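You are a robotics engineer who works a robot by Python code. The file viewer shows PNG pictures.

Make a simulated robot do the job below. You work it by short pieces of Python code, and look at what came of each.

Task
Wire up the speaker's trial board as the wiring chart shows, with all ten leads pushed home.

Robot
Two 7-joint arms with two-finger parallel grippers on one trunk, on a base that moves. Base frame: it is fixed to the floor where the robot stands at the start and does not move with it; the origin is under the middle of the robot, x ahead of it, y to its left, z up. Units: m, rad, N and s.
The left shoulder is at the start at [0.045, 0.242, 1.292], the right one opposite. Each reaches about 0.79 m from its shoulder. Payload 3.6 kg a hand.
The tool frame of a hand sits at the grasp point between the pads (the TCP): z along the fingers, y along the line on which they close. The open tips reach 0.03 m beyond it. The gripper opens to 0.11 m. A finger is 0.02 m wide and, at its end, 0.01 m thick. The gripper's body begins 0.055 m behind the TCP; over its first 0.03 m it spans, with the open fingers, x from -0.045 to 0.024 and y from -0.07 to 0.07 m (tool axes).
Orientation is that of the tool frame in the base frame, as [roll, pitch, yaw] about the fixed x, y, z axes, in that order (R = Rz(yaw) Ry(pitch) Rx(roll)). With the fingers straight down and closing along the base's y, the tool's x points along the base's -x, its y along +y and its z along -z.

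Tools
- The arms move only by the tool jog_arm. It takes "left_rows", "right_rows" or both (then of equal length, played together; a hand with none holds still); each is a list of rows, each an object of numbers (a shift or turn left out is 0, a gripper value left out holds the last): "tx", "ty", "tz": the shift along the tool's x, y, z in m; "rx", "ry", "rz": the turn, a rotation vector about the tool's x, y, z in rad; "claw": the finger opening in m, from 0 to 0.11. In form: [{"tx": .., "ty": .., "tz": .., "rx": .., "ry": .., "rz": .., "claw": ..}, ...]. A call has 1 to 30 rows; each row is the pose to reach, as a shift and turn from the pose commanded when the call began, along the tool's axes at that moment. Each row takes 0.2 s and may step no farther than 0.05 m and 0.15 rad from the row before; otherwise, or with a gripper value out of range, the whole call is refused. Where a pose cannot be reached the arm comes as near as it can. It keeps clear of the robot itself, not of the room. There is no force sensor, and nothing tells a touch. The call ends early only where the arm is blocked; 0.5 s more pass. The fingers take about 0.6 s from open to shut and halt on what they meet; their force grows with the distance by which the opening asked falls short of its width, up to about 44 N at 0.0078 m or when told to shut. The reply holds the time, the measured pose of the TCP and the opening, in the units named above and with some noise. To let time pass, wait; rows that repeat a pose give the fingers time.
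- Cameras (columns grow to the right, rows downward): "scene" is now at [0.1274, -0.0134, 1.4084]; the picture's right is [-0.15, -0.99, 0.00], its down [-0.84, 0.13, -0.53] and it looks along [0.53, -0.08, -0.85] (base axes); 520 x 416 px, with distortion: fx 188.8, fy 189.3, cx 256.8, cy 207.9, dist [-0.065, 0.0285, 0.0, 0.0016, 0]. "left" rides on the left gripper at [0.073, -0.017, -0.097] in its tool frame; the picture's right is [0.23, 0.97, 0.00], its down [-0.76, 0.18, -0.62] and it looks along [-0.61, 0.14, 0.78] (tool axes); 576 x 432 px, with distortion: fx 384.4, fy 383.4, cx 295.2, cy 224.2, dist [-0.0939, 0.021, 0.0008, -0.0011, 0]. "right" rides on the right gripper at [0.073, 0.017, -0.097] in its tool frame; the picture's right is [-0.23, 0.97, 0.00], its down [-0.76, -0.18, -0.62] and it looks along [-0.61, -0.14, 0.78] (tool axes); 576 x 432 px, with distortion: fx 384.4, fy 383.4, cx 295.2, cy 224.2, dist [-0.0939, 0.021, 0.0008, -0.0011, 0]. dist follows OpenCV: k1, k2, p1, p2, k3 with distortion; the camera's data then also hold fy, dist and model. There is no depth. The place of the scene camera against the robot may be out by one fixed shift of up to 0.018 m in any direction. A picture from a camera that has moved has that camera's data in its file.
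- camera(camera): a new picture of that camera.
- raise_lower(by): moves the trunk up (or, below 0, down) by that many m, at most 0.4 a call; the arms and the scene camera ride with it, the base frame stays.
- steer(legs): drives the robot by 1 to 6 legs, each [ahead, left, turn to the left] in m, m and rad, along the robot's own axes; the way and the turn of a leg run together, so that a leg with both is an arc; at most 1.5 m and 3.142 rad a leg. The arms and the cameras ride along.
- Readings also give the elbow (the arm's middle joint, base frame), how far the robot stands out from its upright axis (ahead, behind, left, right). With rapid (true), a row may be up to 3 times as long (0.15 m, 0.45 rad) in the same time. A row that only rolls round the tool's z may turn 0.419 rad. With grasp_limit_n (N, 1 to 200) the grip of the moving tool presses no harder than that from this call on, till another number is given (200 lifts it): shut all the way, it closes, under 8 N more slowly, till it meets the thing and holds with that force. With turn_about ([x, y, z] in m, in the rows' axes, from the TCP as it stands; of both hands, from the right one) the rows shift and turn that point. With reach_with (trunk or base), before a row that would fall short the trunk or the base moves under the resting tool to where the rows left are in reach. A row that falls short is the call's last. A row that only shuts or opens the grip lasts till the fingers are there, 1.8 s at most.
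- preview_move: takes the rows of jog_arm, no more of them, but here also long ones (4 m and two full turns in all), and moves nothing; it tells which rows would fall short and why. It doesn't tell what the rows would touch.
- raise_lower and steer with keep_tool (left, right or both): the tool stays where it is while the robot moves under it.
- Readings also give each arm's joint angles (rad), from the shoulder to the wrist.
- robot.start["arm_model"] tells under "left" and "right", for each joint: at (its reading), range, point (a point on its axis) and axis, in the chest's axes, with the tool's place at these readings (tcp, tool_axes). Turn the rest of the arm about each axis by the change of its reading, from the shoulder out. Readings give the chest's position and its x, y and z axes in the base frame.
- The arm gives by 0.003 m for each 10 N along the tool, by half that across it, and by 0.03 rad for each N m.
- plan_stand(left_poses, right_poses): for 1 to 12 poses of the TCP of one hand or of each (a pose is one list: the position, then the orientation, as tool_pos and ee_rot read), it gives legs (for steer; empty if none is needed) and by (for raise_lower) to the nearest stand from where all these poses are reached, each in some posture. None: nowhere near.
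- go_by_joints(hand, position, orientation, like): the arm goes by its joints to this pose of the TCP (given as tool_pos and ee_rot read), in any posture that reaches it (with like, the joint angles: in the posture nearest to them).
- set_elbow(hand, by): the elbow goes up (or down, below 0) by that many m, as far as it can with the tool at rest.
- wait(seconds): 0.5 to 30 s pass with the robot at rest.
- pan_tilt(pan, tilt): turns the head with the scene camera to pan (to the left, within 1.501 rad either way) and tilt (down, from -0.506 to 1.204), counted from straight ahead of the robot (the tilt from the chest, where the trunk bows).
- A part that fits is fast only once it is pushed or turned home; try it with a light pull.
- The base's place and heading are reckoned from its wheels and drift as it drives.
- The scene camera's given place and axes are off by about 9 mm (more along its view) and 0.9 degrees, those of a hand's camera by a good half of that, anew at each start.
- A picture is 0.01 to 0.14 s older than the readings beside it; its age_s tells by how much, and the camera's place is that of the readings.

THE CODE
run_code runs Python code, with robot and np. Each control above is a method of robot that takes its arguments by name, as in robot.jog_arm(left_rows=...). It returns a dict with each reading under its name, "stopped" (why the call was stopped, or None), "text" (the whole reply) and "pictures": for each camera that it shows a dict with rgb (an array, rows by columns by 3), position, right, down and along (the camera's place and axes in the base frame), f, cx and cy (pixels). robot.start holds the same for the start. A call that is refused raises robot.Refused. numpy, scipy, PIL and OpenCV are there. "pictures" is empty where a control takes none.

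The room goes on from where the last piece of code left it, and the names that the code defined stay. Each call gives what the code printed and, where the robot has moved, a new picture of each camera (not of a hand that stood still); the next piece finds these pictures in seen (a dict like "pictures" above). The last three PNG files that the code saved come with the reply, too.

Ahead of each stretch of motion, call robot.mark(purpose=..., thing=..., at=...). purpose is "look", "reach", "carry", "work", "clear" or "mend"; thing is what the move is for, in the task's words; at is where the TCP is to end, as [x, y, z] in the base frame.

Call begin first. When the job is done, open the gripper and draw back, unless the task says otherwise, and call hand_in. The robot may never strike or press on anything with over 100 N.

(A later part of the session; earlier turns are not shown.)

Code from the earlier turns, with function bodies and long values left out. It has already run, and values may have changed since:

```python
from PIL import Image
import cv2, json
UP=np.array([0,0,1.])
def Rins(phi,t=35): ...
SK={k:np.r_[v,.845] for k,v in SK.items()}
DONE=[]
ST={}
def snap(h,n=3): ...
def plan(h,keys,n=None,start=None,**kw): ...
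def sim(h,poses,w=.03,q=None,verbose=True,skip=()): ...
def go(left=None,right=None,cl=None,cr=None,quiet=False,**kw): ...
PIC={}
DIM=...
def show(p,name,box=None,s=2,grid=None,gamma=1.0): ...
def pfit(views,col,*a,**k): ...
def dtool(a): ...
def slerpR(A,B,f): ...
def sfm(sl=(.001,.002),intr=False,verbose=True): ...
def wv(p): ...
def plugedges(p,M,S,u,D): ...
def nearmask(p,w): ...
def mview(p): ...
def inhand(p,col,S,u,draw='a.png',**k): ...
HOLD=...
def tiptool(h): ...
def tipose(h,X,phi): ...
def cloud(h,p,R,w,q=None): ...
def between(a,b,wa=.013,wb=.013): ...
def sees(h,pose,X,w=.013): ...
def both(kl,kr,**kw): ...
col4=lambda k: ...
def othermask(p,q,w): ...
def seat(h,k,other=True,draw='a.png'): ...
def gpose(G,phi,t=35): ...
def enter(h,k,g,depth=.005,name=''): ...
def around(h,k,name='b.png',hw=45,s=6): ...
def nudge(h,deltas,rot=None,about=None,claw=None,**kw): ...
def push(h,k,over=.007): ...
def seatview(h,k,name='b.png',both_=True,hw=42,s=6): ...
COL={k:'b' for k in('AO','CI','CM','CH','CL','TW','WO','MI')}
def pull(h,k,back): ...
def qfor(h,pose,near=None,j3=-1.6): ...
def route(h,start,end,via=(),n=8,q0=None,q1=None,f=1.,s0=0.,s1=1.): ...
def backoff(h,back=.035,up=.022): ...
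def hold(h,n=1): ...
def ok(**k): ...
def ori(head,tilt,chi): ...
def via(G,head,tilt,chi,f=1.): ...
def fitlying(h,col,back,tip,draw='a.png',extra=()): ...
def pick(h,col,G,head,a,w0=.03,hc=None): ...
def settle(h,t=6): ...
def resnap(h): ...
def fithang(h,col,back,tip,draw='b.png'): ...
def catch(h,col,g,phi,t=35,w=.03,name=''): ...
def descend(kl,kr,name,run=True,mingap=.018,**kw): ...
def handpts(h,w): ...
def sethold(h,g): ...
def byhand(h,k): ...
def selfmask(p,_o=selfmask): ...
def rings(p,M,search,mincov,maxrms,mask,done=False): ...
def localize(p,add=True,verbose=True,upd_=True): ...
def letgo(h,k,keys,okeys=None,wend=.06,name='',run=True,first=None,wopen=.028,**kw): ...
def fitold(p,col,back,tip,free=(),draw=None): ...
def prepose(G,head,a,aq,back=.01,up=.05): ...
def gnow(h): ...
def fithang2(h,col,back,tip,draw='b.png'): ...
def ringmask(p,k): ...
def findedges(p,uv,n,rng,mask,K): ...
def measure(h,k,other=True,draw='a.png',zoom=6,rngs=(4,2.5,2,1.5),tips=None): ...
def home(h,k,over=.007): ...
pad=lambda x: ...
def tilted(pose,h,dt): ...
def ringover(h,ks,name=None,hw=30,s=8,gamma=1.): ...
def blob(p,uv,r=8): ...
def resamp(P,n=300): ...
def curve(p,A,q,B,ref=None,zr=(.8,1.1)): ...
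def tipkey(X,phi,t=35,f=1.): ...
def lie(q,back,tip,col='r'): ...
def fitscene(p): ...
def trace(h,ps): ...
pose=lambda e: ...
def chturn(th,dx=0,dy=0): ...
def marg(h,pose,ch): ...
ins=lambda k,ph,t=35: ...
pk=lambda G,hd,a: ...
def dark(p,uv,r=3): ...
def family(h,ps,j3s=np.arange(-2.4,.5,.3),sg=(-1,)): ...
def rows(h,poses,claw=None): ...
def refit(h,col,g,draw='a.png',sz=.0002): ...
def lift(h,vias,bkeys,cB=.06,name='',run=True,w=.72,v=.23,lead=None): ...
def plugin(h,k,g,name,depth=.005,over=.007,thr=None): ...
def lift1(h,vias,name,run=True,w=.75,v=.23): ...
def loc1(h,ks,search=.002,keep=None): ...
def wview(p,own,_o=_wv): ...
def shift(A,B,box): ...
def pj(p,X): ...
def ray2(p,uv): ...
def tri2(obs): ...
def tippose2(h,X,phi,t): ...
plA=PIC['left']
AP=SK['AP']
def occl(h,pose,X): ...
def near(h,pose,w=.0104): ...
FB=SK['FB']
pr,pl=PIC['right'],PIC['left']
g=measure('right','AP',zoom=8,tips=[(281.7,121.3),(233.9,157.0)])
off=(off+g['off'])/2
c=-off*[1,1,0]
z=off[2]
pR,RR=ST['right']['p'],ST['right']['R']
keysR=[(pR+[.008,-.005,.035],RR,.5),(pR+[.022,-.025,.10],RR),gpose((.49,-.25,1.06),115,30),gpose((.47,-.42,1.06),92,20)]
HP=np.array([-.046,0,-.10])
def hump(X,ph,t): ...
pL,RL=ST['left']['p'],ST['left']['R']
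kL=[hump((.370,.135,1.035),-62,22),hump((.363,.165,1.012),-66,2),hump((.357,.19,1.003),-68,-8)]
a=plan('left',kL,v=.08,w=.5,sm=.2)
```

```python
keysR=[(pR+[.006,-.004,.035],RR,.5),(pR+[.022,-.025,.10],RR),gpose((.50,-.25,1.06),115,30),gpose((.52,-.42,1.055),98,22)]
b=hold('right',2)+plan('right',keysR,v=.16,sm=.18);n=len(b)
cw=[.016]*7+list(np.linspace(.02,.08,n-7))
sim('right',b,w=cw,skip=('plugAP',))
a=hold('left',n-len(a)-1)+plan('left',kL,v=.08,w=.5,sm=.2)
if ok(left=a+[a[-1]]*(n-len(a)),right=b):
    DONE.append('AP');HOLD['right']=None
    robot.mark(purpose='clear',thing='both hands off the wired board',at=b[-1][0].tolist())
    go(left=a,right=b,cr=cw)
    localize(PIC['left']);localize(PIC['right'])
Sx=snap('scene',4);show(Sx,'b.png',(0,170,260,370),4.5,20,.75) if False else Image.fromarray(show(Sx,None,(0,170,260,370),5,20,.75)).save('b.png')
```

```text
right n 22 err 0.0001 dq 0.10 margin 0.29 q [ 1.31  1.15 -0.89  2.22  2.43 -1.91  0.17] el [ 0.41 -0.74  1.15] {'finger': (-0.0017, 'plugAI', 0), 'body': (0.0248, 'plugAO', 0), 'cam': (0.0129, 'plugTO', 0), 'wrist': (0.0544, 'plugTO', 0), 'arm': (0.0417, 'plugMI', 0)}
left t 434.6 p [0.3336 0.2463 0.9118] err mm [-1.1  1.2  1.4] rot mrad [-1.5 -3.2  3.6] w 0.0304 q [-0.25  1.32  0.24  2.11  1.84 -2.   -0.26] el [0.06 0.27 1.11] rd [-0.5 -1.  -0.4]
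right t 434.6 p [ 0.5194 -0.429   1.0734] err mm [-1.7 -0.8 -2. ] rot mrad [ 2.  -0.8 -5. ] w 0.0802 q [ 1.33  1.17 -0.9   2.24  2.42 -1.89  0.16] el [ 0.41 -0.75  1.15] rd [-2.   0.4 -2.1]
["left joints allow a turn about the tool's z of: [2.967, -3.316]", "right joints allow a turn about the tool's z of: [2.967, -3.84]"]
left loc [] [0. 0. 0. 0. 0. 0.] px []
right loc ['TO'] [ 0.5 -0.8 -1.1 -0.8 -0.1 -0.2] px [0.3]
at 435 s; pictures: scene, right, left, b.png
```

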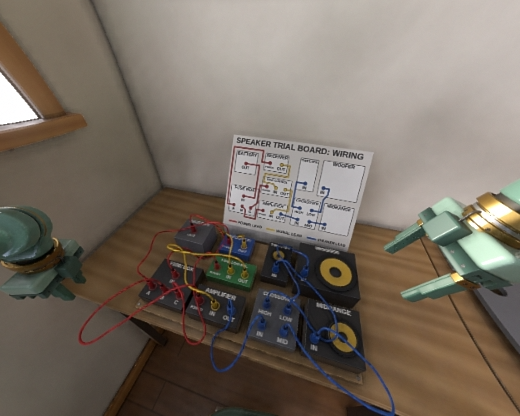

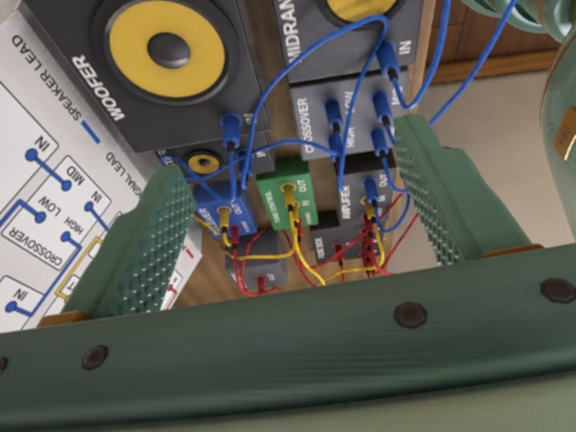

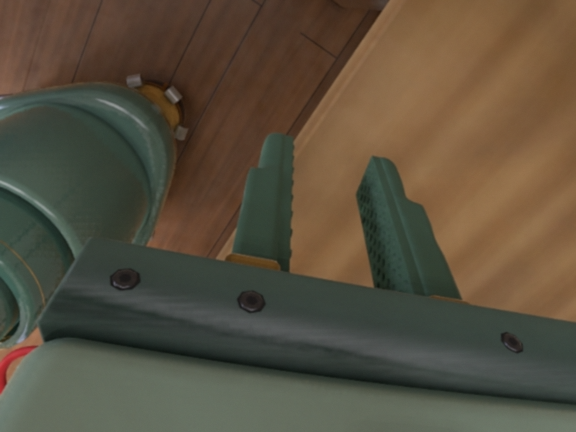

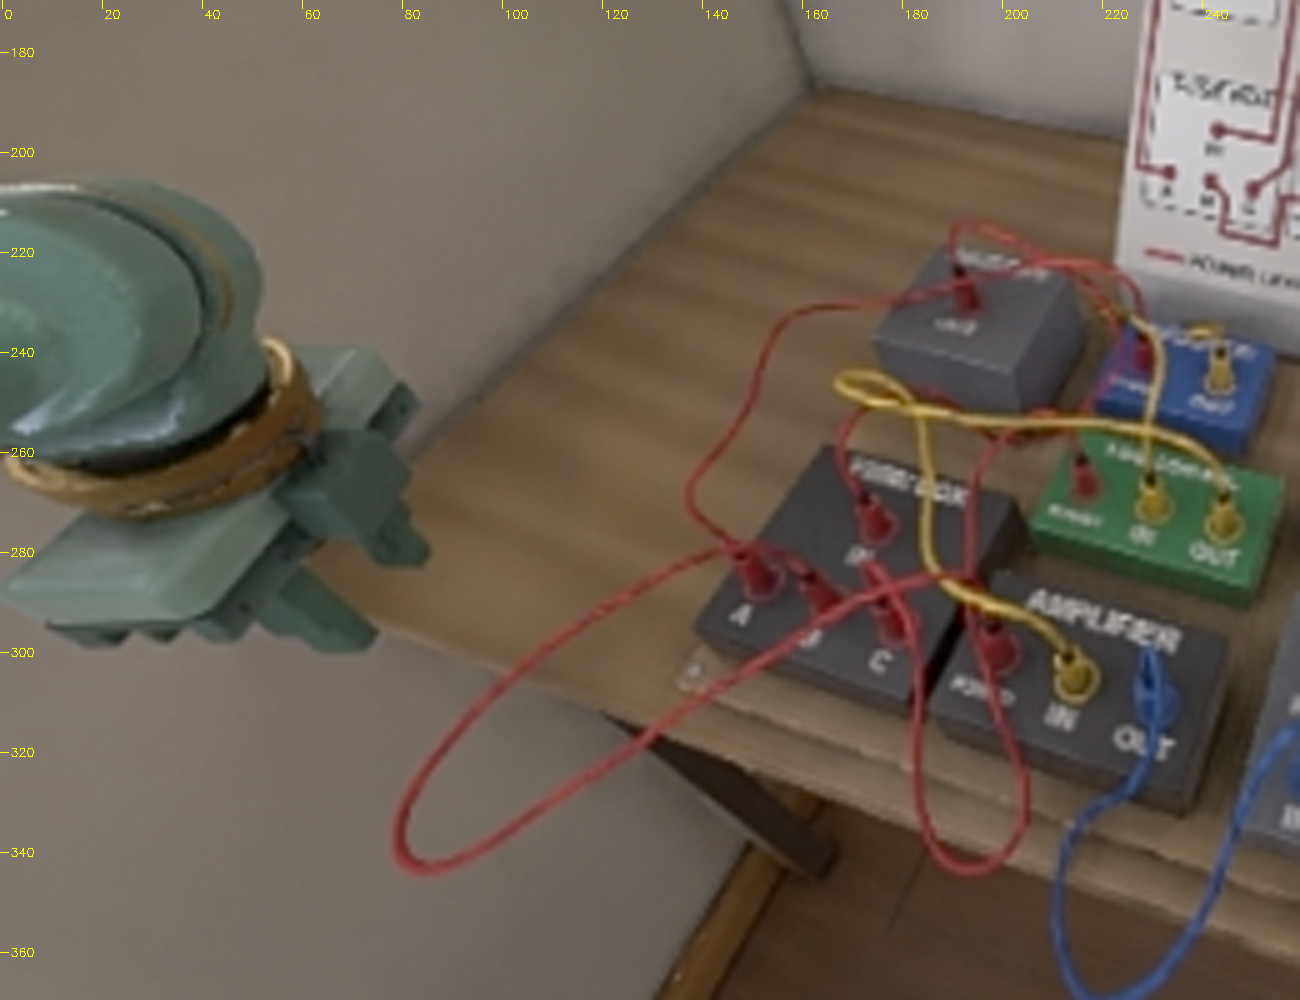

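```python
prEnd=PIC['right']
PE=gpose((.385,.165,1.03),-62,24)
a=plan('left',[(ST['left']['p']+[.005,-.01,.05],ST['left']['R']),PE],v=.14,w=.6,sm=.2);sim('left',a,w=.08)
print([(k,)+sees('left',PE,[SK[k]+[0,0,.01]],.08)[0] for k in('FA','FB','FC','FIN','AP','AI','BO','TP','RP','RO','TI','TO')])
print(min(near('left',P,.08)['finger'] for P in a))
```

```text
left n 11 err 0.0002 dq 0.10 margin 0.37 q [-0.13  1.39  0.51  2.08  2.46 -1.91 -0.19] el [0.07 0.28 1.14] {'finger': (0.0821, 'table', 0), 'body': (0.1086, 'sill', 7), 'cam': (0.0787, 'sill', 5), 'wrist': (0.0689, 'sill', 10), 'arm': (0.028, 'sill', 8)}
[('FA', [307, 44], 'ok'), ('FB', [276, 76], 'ok'), ('FC', [251, 102], 'ok'), ('FIN', [317, 103], 'ok'), ('AP', [219, 139], 'hid'), ('AI', [202, 157], 'hid'), ('BO', [423, 193], 'hid'), ('TP', [299, 174], 'ok'), ('RP', [358, 203], 'ok'), ('RO', [331, 216], 'ok'), ('TI', [278, 187], 'ok'), ('TO', [260, 200], 'ok')]
(115, 'b')
at 435 s; pictures: none, as the robot has not moved
```

```python
for G,ph,t in [((.39,.17,.985),-60,32),((.40,.17,.99),-55,35),((.42,.17,.99),-60,35),((.42,.15,1.0),-62,30),((.39,.15,.99),-52,30)]:
    PE=gpose(G,ph,t);a=plan('left',[PE],v=.14,w=.6,sm=.2);print(G,ph,t);sim('left',a,w=.08)
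    print([(k,)+sees('left',PE,[SK[k]+[0,0,.01]],.08)[0] for k in('FA','FB','FC','FIN','AP','AI','BO','TP','RP')],min(near('left',P,.08)['finger'] for P in a))
```

```text
(0.39, 0.17, 0.985) -60 32
left n 10 err 0.0001 dq 0.10 margin 0.41 q [-0.15  1.21  0.48  2.03  2.36 -1.86 -0.32] el [0.05 0.26 1.09] {'finger': (0.0817, 'table', 0), 'body': (0.1126, 'sill', 9), 'cam': (0.0897, 'wall', 2), 'wrist': (0.0427, 'sill', 9), 'arm': (0.0367, 'sill', 9)}
[('FA', [295, 53], 'ok'), ('FB', [262, 81], 'ok'), ('FC', [235, 105], 'ok'), ('FIN', [307, 109], 'ok'), ('AP', [202, 138], 'hid'), ('AI', [185, 152], 'hid'), ('BO', [416, 203], 'hid'), ('TP', [288, 170], 'ok'), ('RP', [350, 198], 'ok')] (90, 'b')
(0.4, 0.17, 0.99) -55 35
left n 11 err 0.0001 dq 0.08 margin 0.41 q [-0.13  1.17  0.49  2.03  2.33 -1.82 -0.27] el [0.05 0.26 1.08] {'finger': (0.0816, 'table', 0), 'body': (0.1089, 'sill', 10), 'cam': (0.0898, 'wall', 2), 'wrist': (0.0404, 'sill', 10), 'arm': (0.0343, 'sill', 10)}
[('FA', [280, 23], 'ok'), ('FB', [243, 51], 'ok'), ('FC', [213, 74], 'ok'), ('FIN', [289, 83], 'ok'), ('AP', [178, 107], 'ok'), ('AI', [159, 122], 'ok'), ('BO', [393, 184], 'ok'), ('TP', [266, 145], 'ok'), ('RP', [327, 176], 'ok')] (88, 'b')
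(0.42, 0.17, 0.99) -60 35
left n 11 err 0.0002 dq 0.09 margin 0.41 q [ 0.05  1.26  0.26  1.93  2.37 -1.75 -0.4 ] el [0.08 0.27 1.1 ] {'finger': (0.0816, 'table', 0), 'body': (0.1091, 'sill', 10), 'cam': (0.0886, 'wall', 3), 'wrist': (0.0347, 'sill', 10), 'arm': (0.0286, 'sill', 10)}
[('FA', [264, 10], 'ok'), ('FB', [232, 43], 'ok'), ('FC', [207, 69], 'ok'), ('FIN', [283, 74], 'ok'), ('AP', [177, 106], 'ok'), ('AI', [162, 123], 'ok'), ('BO', [401, 176], 'ok'), ('TP', [271, 142], 'ok'), ('RP', [337, 173], 'ok')] (82, 'b')
(0.42, 0.15, 1.0) -62 30
left n 10 err 0.0001 dq 0.10 margin 0.41 q [ 0.19  1.38  0.08  2.01  2.35 -1.7  -0.34] el [0.09 0.28 1.13] {'finger': (0.0818, 'table', 0), 'body': (0.1236, 'sill', 6), 'cam': (0.0903, 'wall', 0), 'wrist': (0.0664, 'sill', 9), 'arm': (0.0282, 'sill', 7)}
[('FA', [284, 3], 'ok'), ('FB', [251, 41], 'ok'), ('FC', [224, 72], 'ok'), ('FIN', [301, 74], 'ok'), ('AP', [193, 114], 'ok'), ('AI', [176, 133], 'hid'), ('BO', [423, 178], 'hid'), ('TP', [286, 151], 'ok'), ('RP', [353, 183], 'ok')] (79, 'b')
(0.39, 0.15, 0.99) -52 30
left n 10 err 0.0002 dq 0.08 margin 0.35 q [-0.18  1.19  0.52  2.16  2.26 -1.81 -0.1 ] el [0.05 0.26 1.08] {'finger': (0.0818, 'table', 0), 'body': (0.1261, 'sill', 6), 'cam': (0.0904, 'wall', 0), 'wrist': (0.0758, 'sill', 6), 'arm': (0.0413, 'sill', 0)}
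[('FA', [303, 36], 'ok'), ('FB', [261, 64], 'ok'), ('FC', [226, 87], 'ok'), ('FIN', [303, 98], 'ok'), ('AP', [184, 121], 'ok'), ('AI', [162, 137], 'ok'), ('BO', [400, 203], 'ok'), ('TP', [269, 164], 'ok'), ('RP', [327, 197], 'ok')] (84, 'b')
at 435 s; pictures: none, as the robot has not moved
```

```python
PE=gpose((.39,.15,.99),-52,30);a=plan('left',[PE],v=.14,w=.6,sm=.2)
if ok(left=a):
    robot.mark(purpose='clear',thing='left hand open and clear of the board',at=PE[0].tolist())
    go(left=a,cl=list(np.linspace(.035,.08,len(a))))
PIC['left']=snap('left',8);localize(PIC['left'],add=False)
def sheet(p,keys,name,cols=5,sz=230):
    ims=[]
    for k in keys:
        col=COL[k];uv=pj(p,SK[k]+[0,0,.014]);d=np.linalg.norm(SK[k]-p['M'][:3,3]);hw=int(np.clip(.024*384/d,12,60))
        x0=int(np.clip(uv[0]-hw,0,576-2*hw));y0=int(np.clip(uv[1]-hw,0,432-2*hw));s=sz/(2*hw)
        im=cv2.resize((255*(p['rgb'][y0:y0+2*hw,x0:x0+2*hw]/255.)**.7).astype(np.uint8),(sz,sz),interpolation=cv2.INTER_CUBIC)
        e,n,K=plugedges(p,p['M'],SK[k],-UP,dict(DIM[col],Lp0=.01));an=np.linspace(0,2*np.pi,16,endpoint=False)
        for x in e[(K==2)]: cv2.circle(im,tuple(((x-[x0,y0]+.5)*s).astype(int).tolist()),1,(0,255,0),-1)
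        for x in pj(p,SK[k]+.0115*np.c_[np.cos(an),np.sin(an),0*an]): cv2.circle(im,tuple(((x-[x0,y0]+.5)*s).astype(int).tolist()),1,(255,255,255),-1)
        cv2.putText(im,'%s %.1fmm/px'%(k,d/384*1e3),(3,14),0,.45,(0,255,255),1);ims.append(im)
    while len(ims)%cols: ims.append(np.zeros_like(ims[0]))
    Image.fromarray(np.vstack([np.hstack(ims[i:i+cols]) for i in range(0,len(ims),cols)])).save(name)
sheet(PIC['left'],['FA','FB','FC','FIN','AP','AI','BO','TP','RP','RO','TI','TO'],'a.png',4,300)
PIC['right']=snap('right',8);localize(PIC['right'],add=False)
sheet(PIC['right'],['WO','MI','CM','CL','CI','CH','AO','TW'],'b.png',4,300)
```

```text
left t 437.5 p [0.3834 0.1578 1.007 ] err mm [ 0.2 -0.8 -2. ] rot mrad [-0.7  4.7  1.3] w 0.0805 q [-0.18  1.19  0.52  2.17  2.26 -1.82 -0.09] el [0.05 0.26 1.08] rd [-1.   0.1 -0.4]
["left joints allow a turn about the tool's z of: [3.491, -3.316]"]
left loc ['FA', 'FB', 'FC', 'FIN', 'BO', 'AP', 'TP', 'TI'] [ 0.3 -0.3  0.8  0.   1.   0.3] px [0.21 0.17 0.26 0.07 0.57 0.08 0.09 0.21]
right loc ['WO'] [-0.1 -1.1 -1.  -0.5  0.1 -0.1] px [0.05]
at 437 s; pictures: scene, left, a.png, b.png
```

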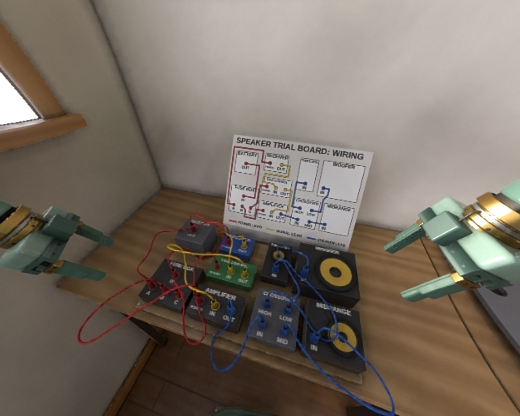

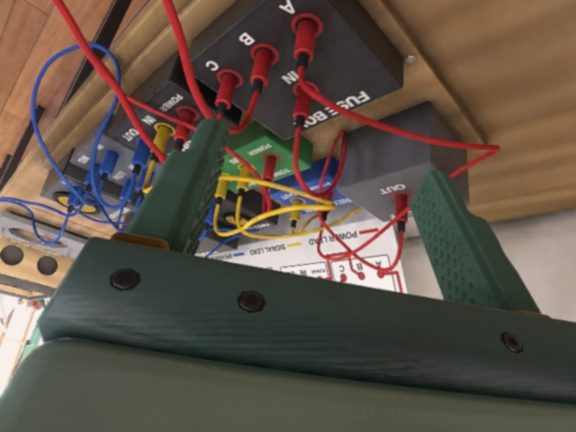

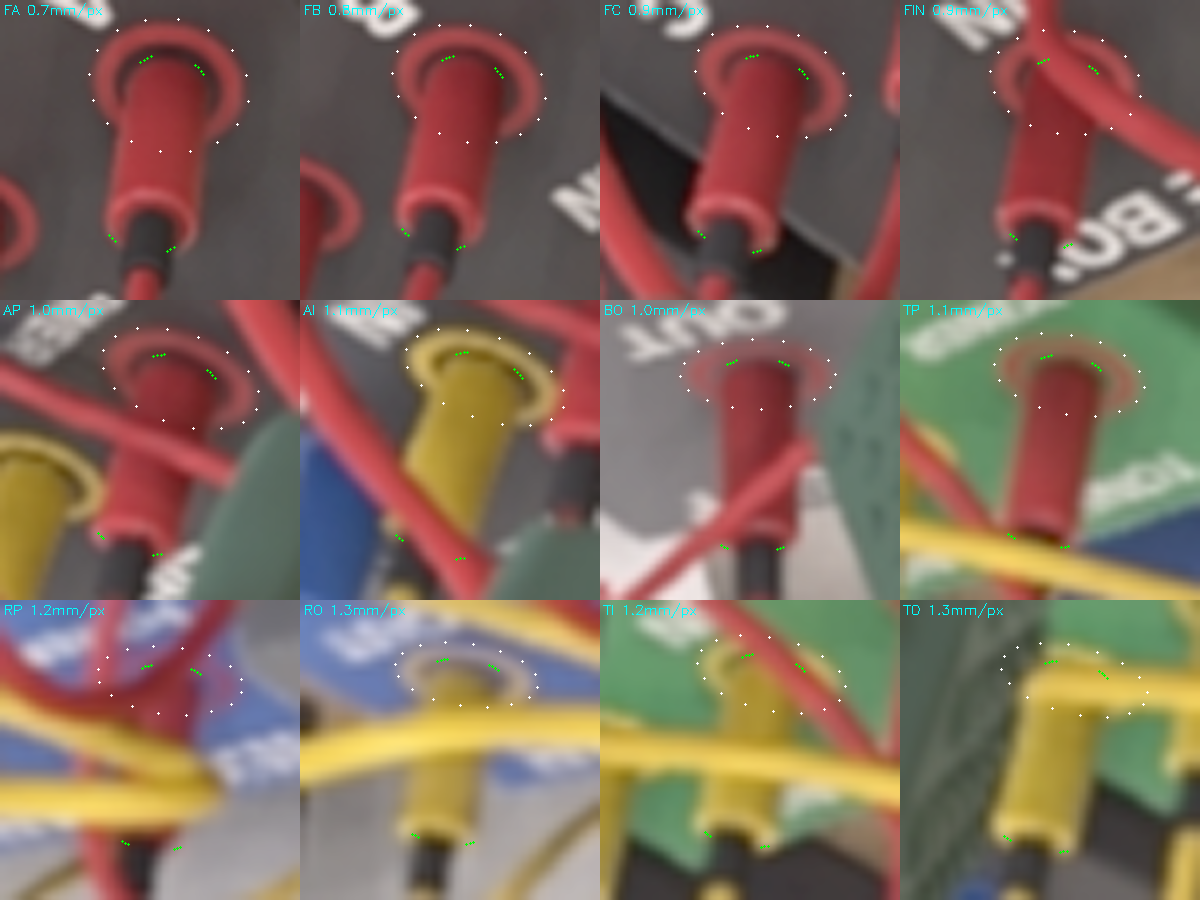

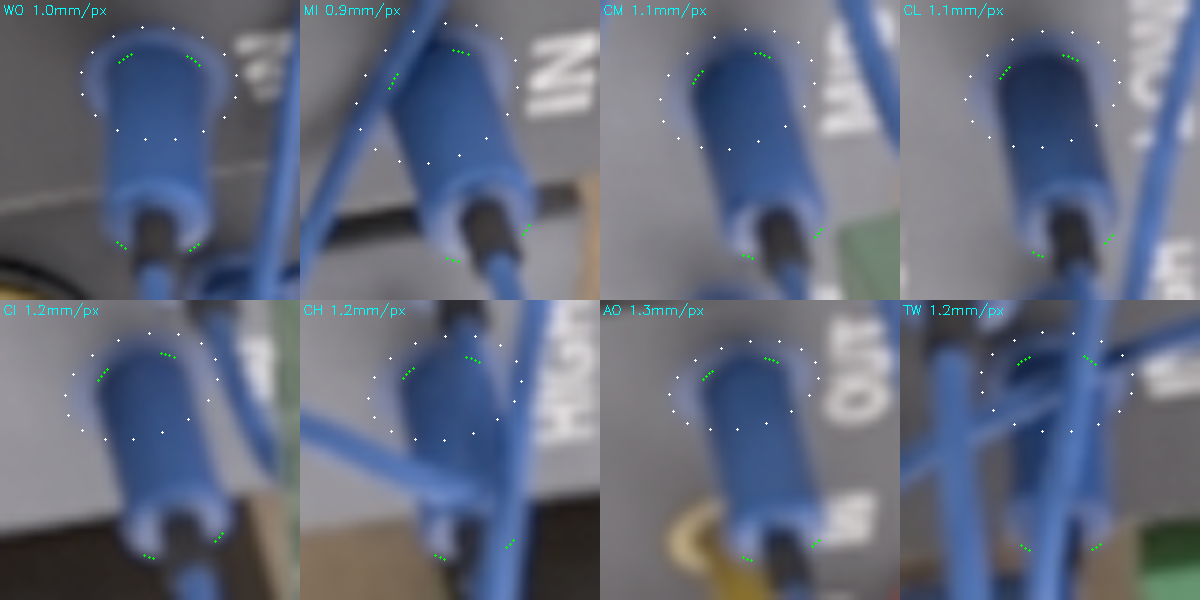

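```python
sheet(pr,['AI','FIN','FB','FC'],'a.png',4,300);A=np.array(Image.open('a.png'))
sheet(plA,['RP','RO','TW','CH'],'a.png',4,300);B=np.array(Image.open('a.png'))
Image.fromarray(np.vstack([A,B])).save('a.png')
Sx=snap('scene',12)
Image.fromarray(show(Sx,None,(215,128,385,255),7,None,.9)).save('b.png')
Image.fromarray(show(Sx,None,(70,200,400,416),4,None,.75)).save('c.png')
```

```text
at 437 s; pictures: a.png, b.png, c.png
```

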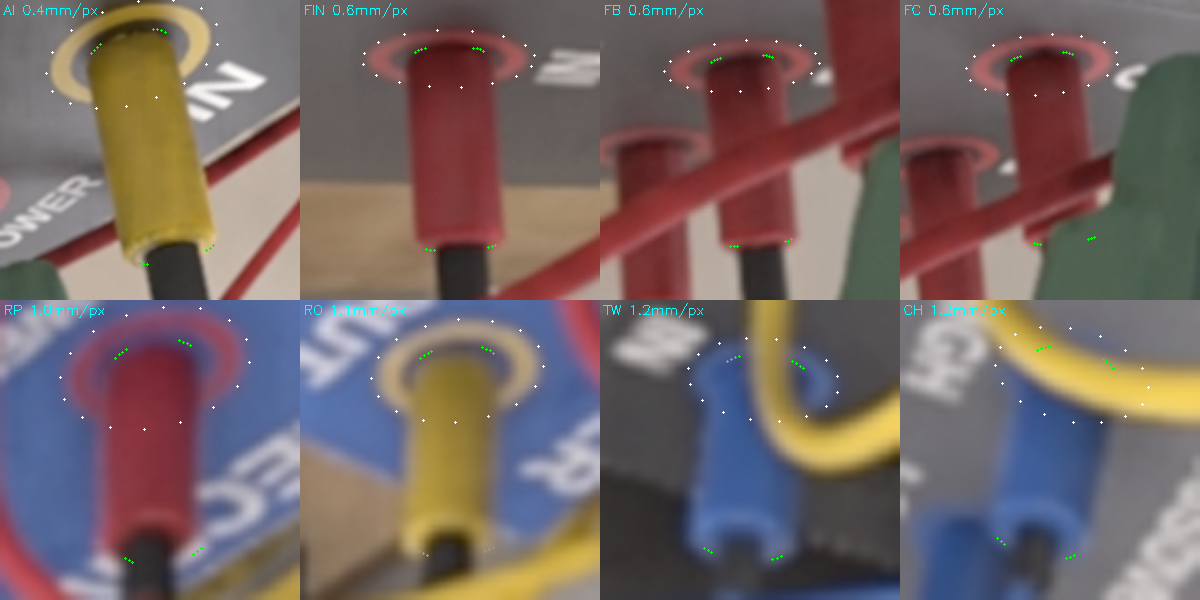

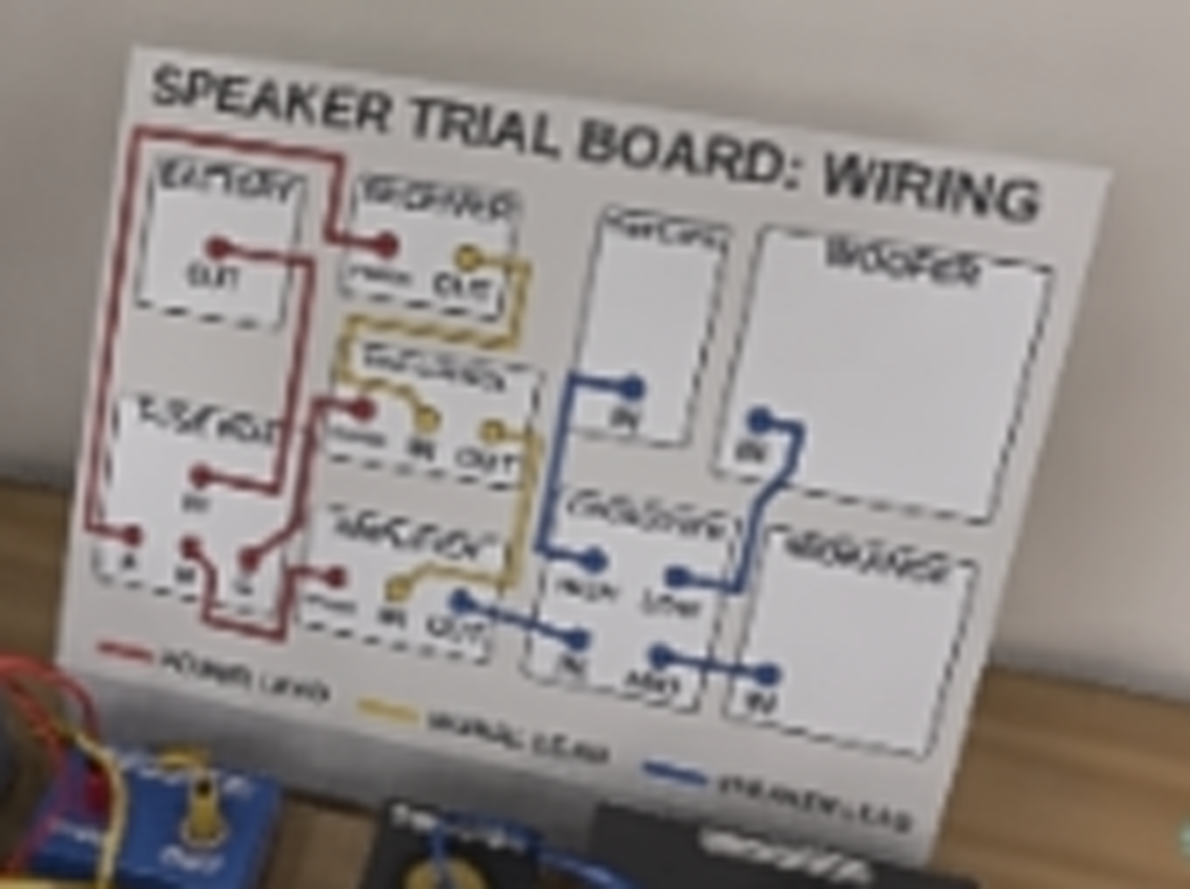

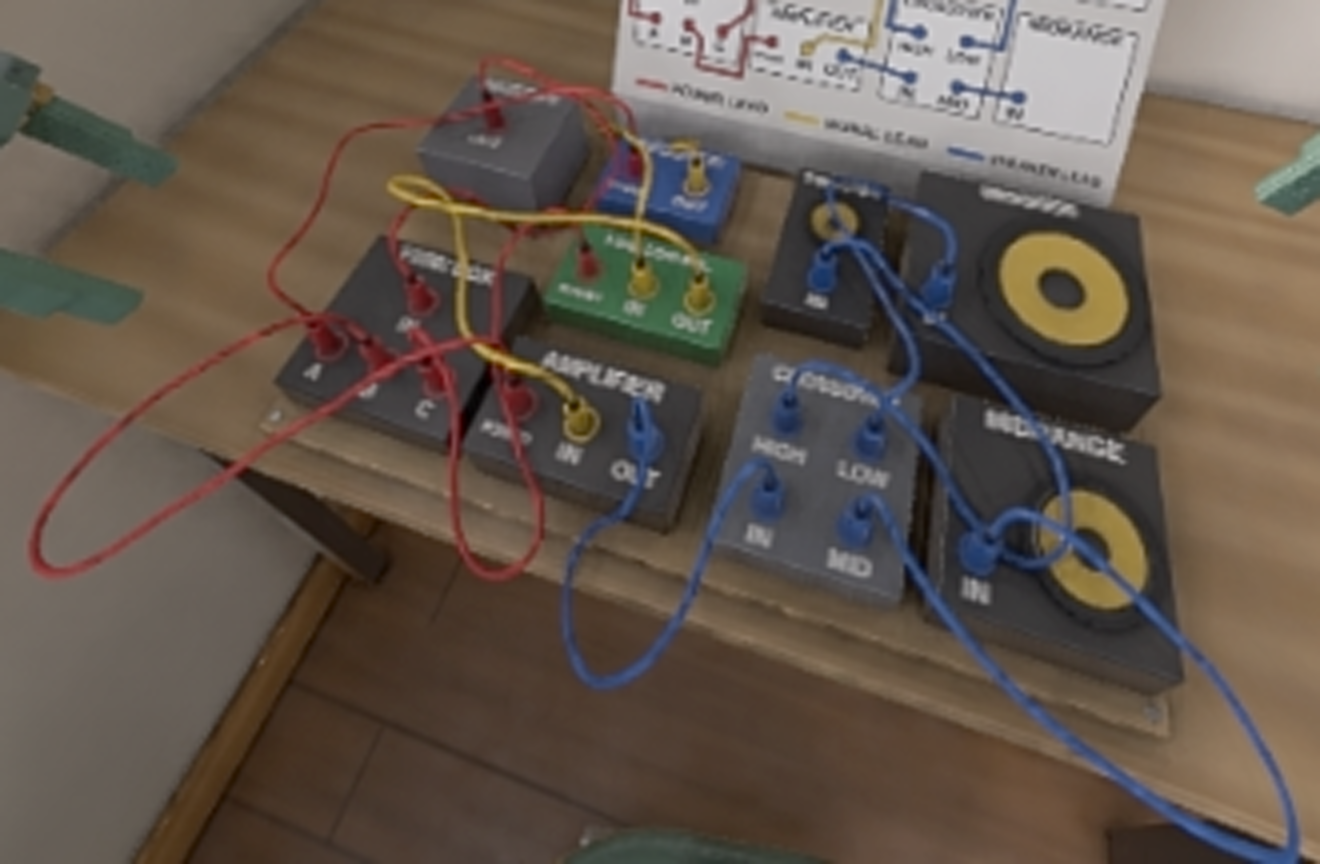

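Request:
hand_in()

```text
Handed in.
```

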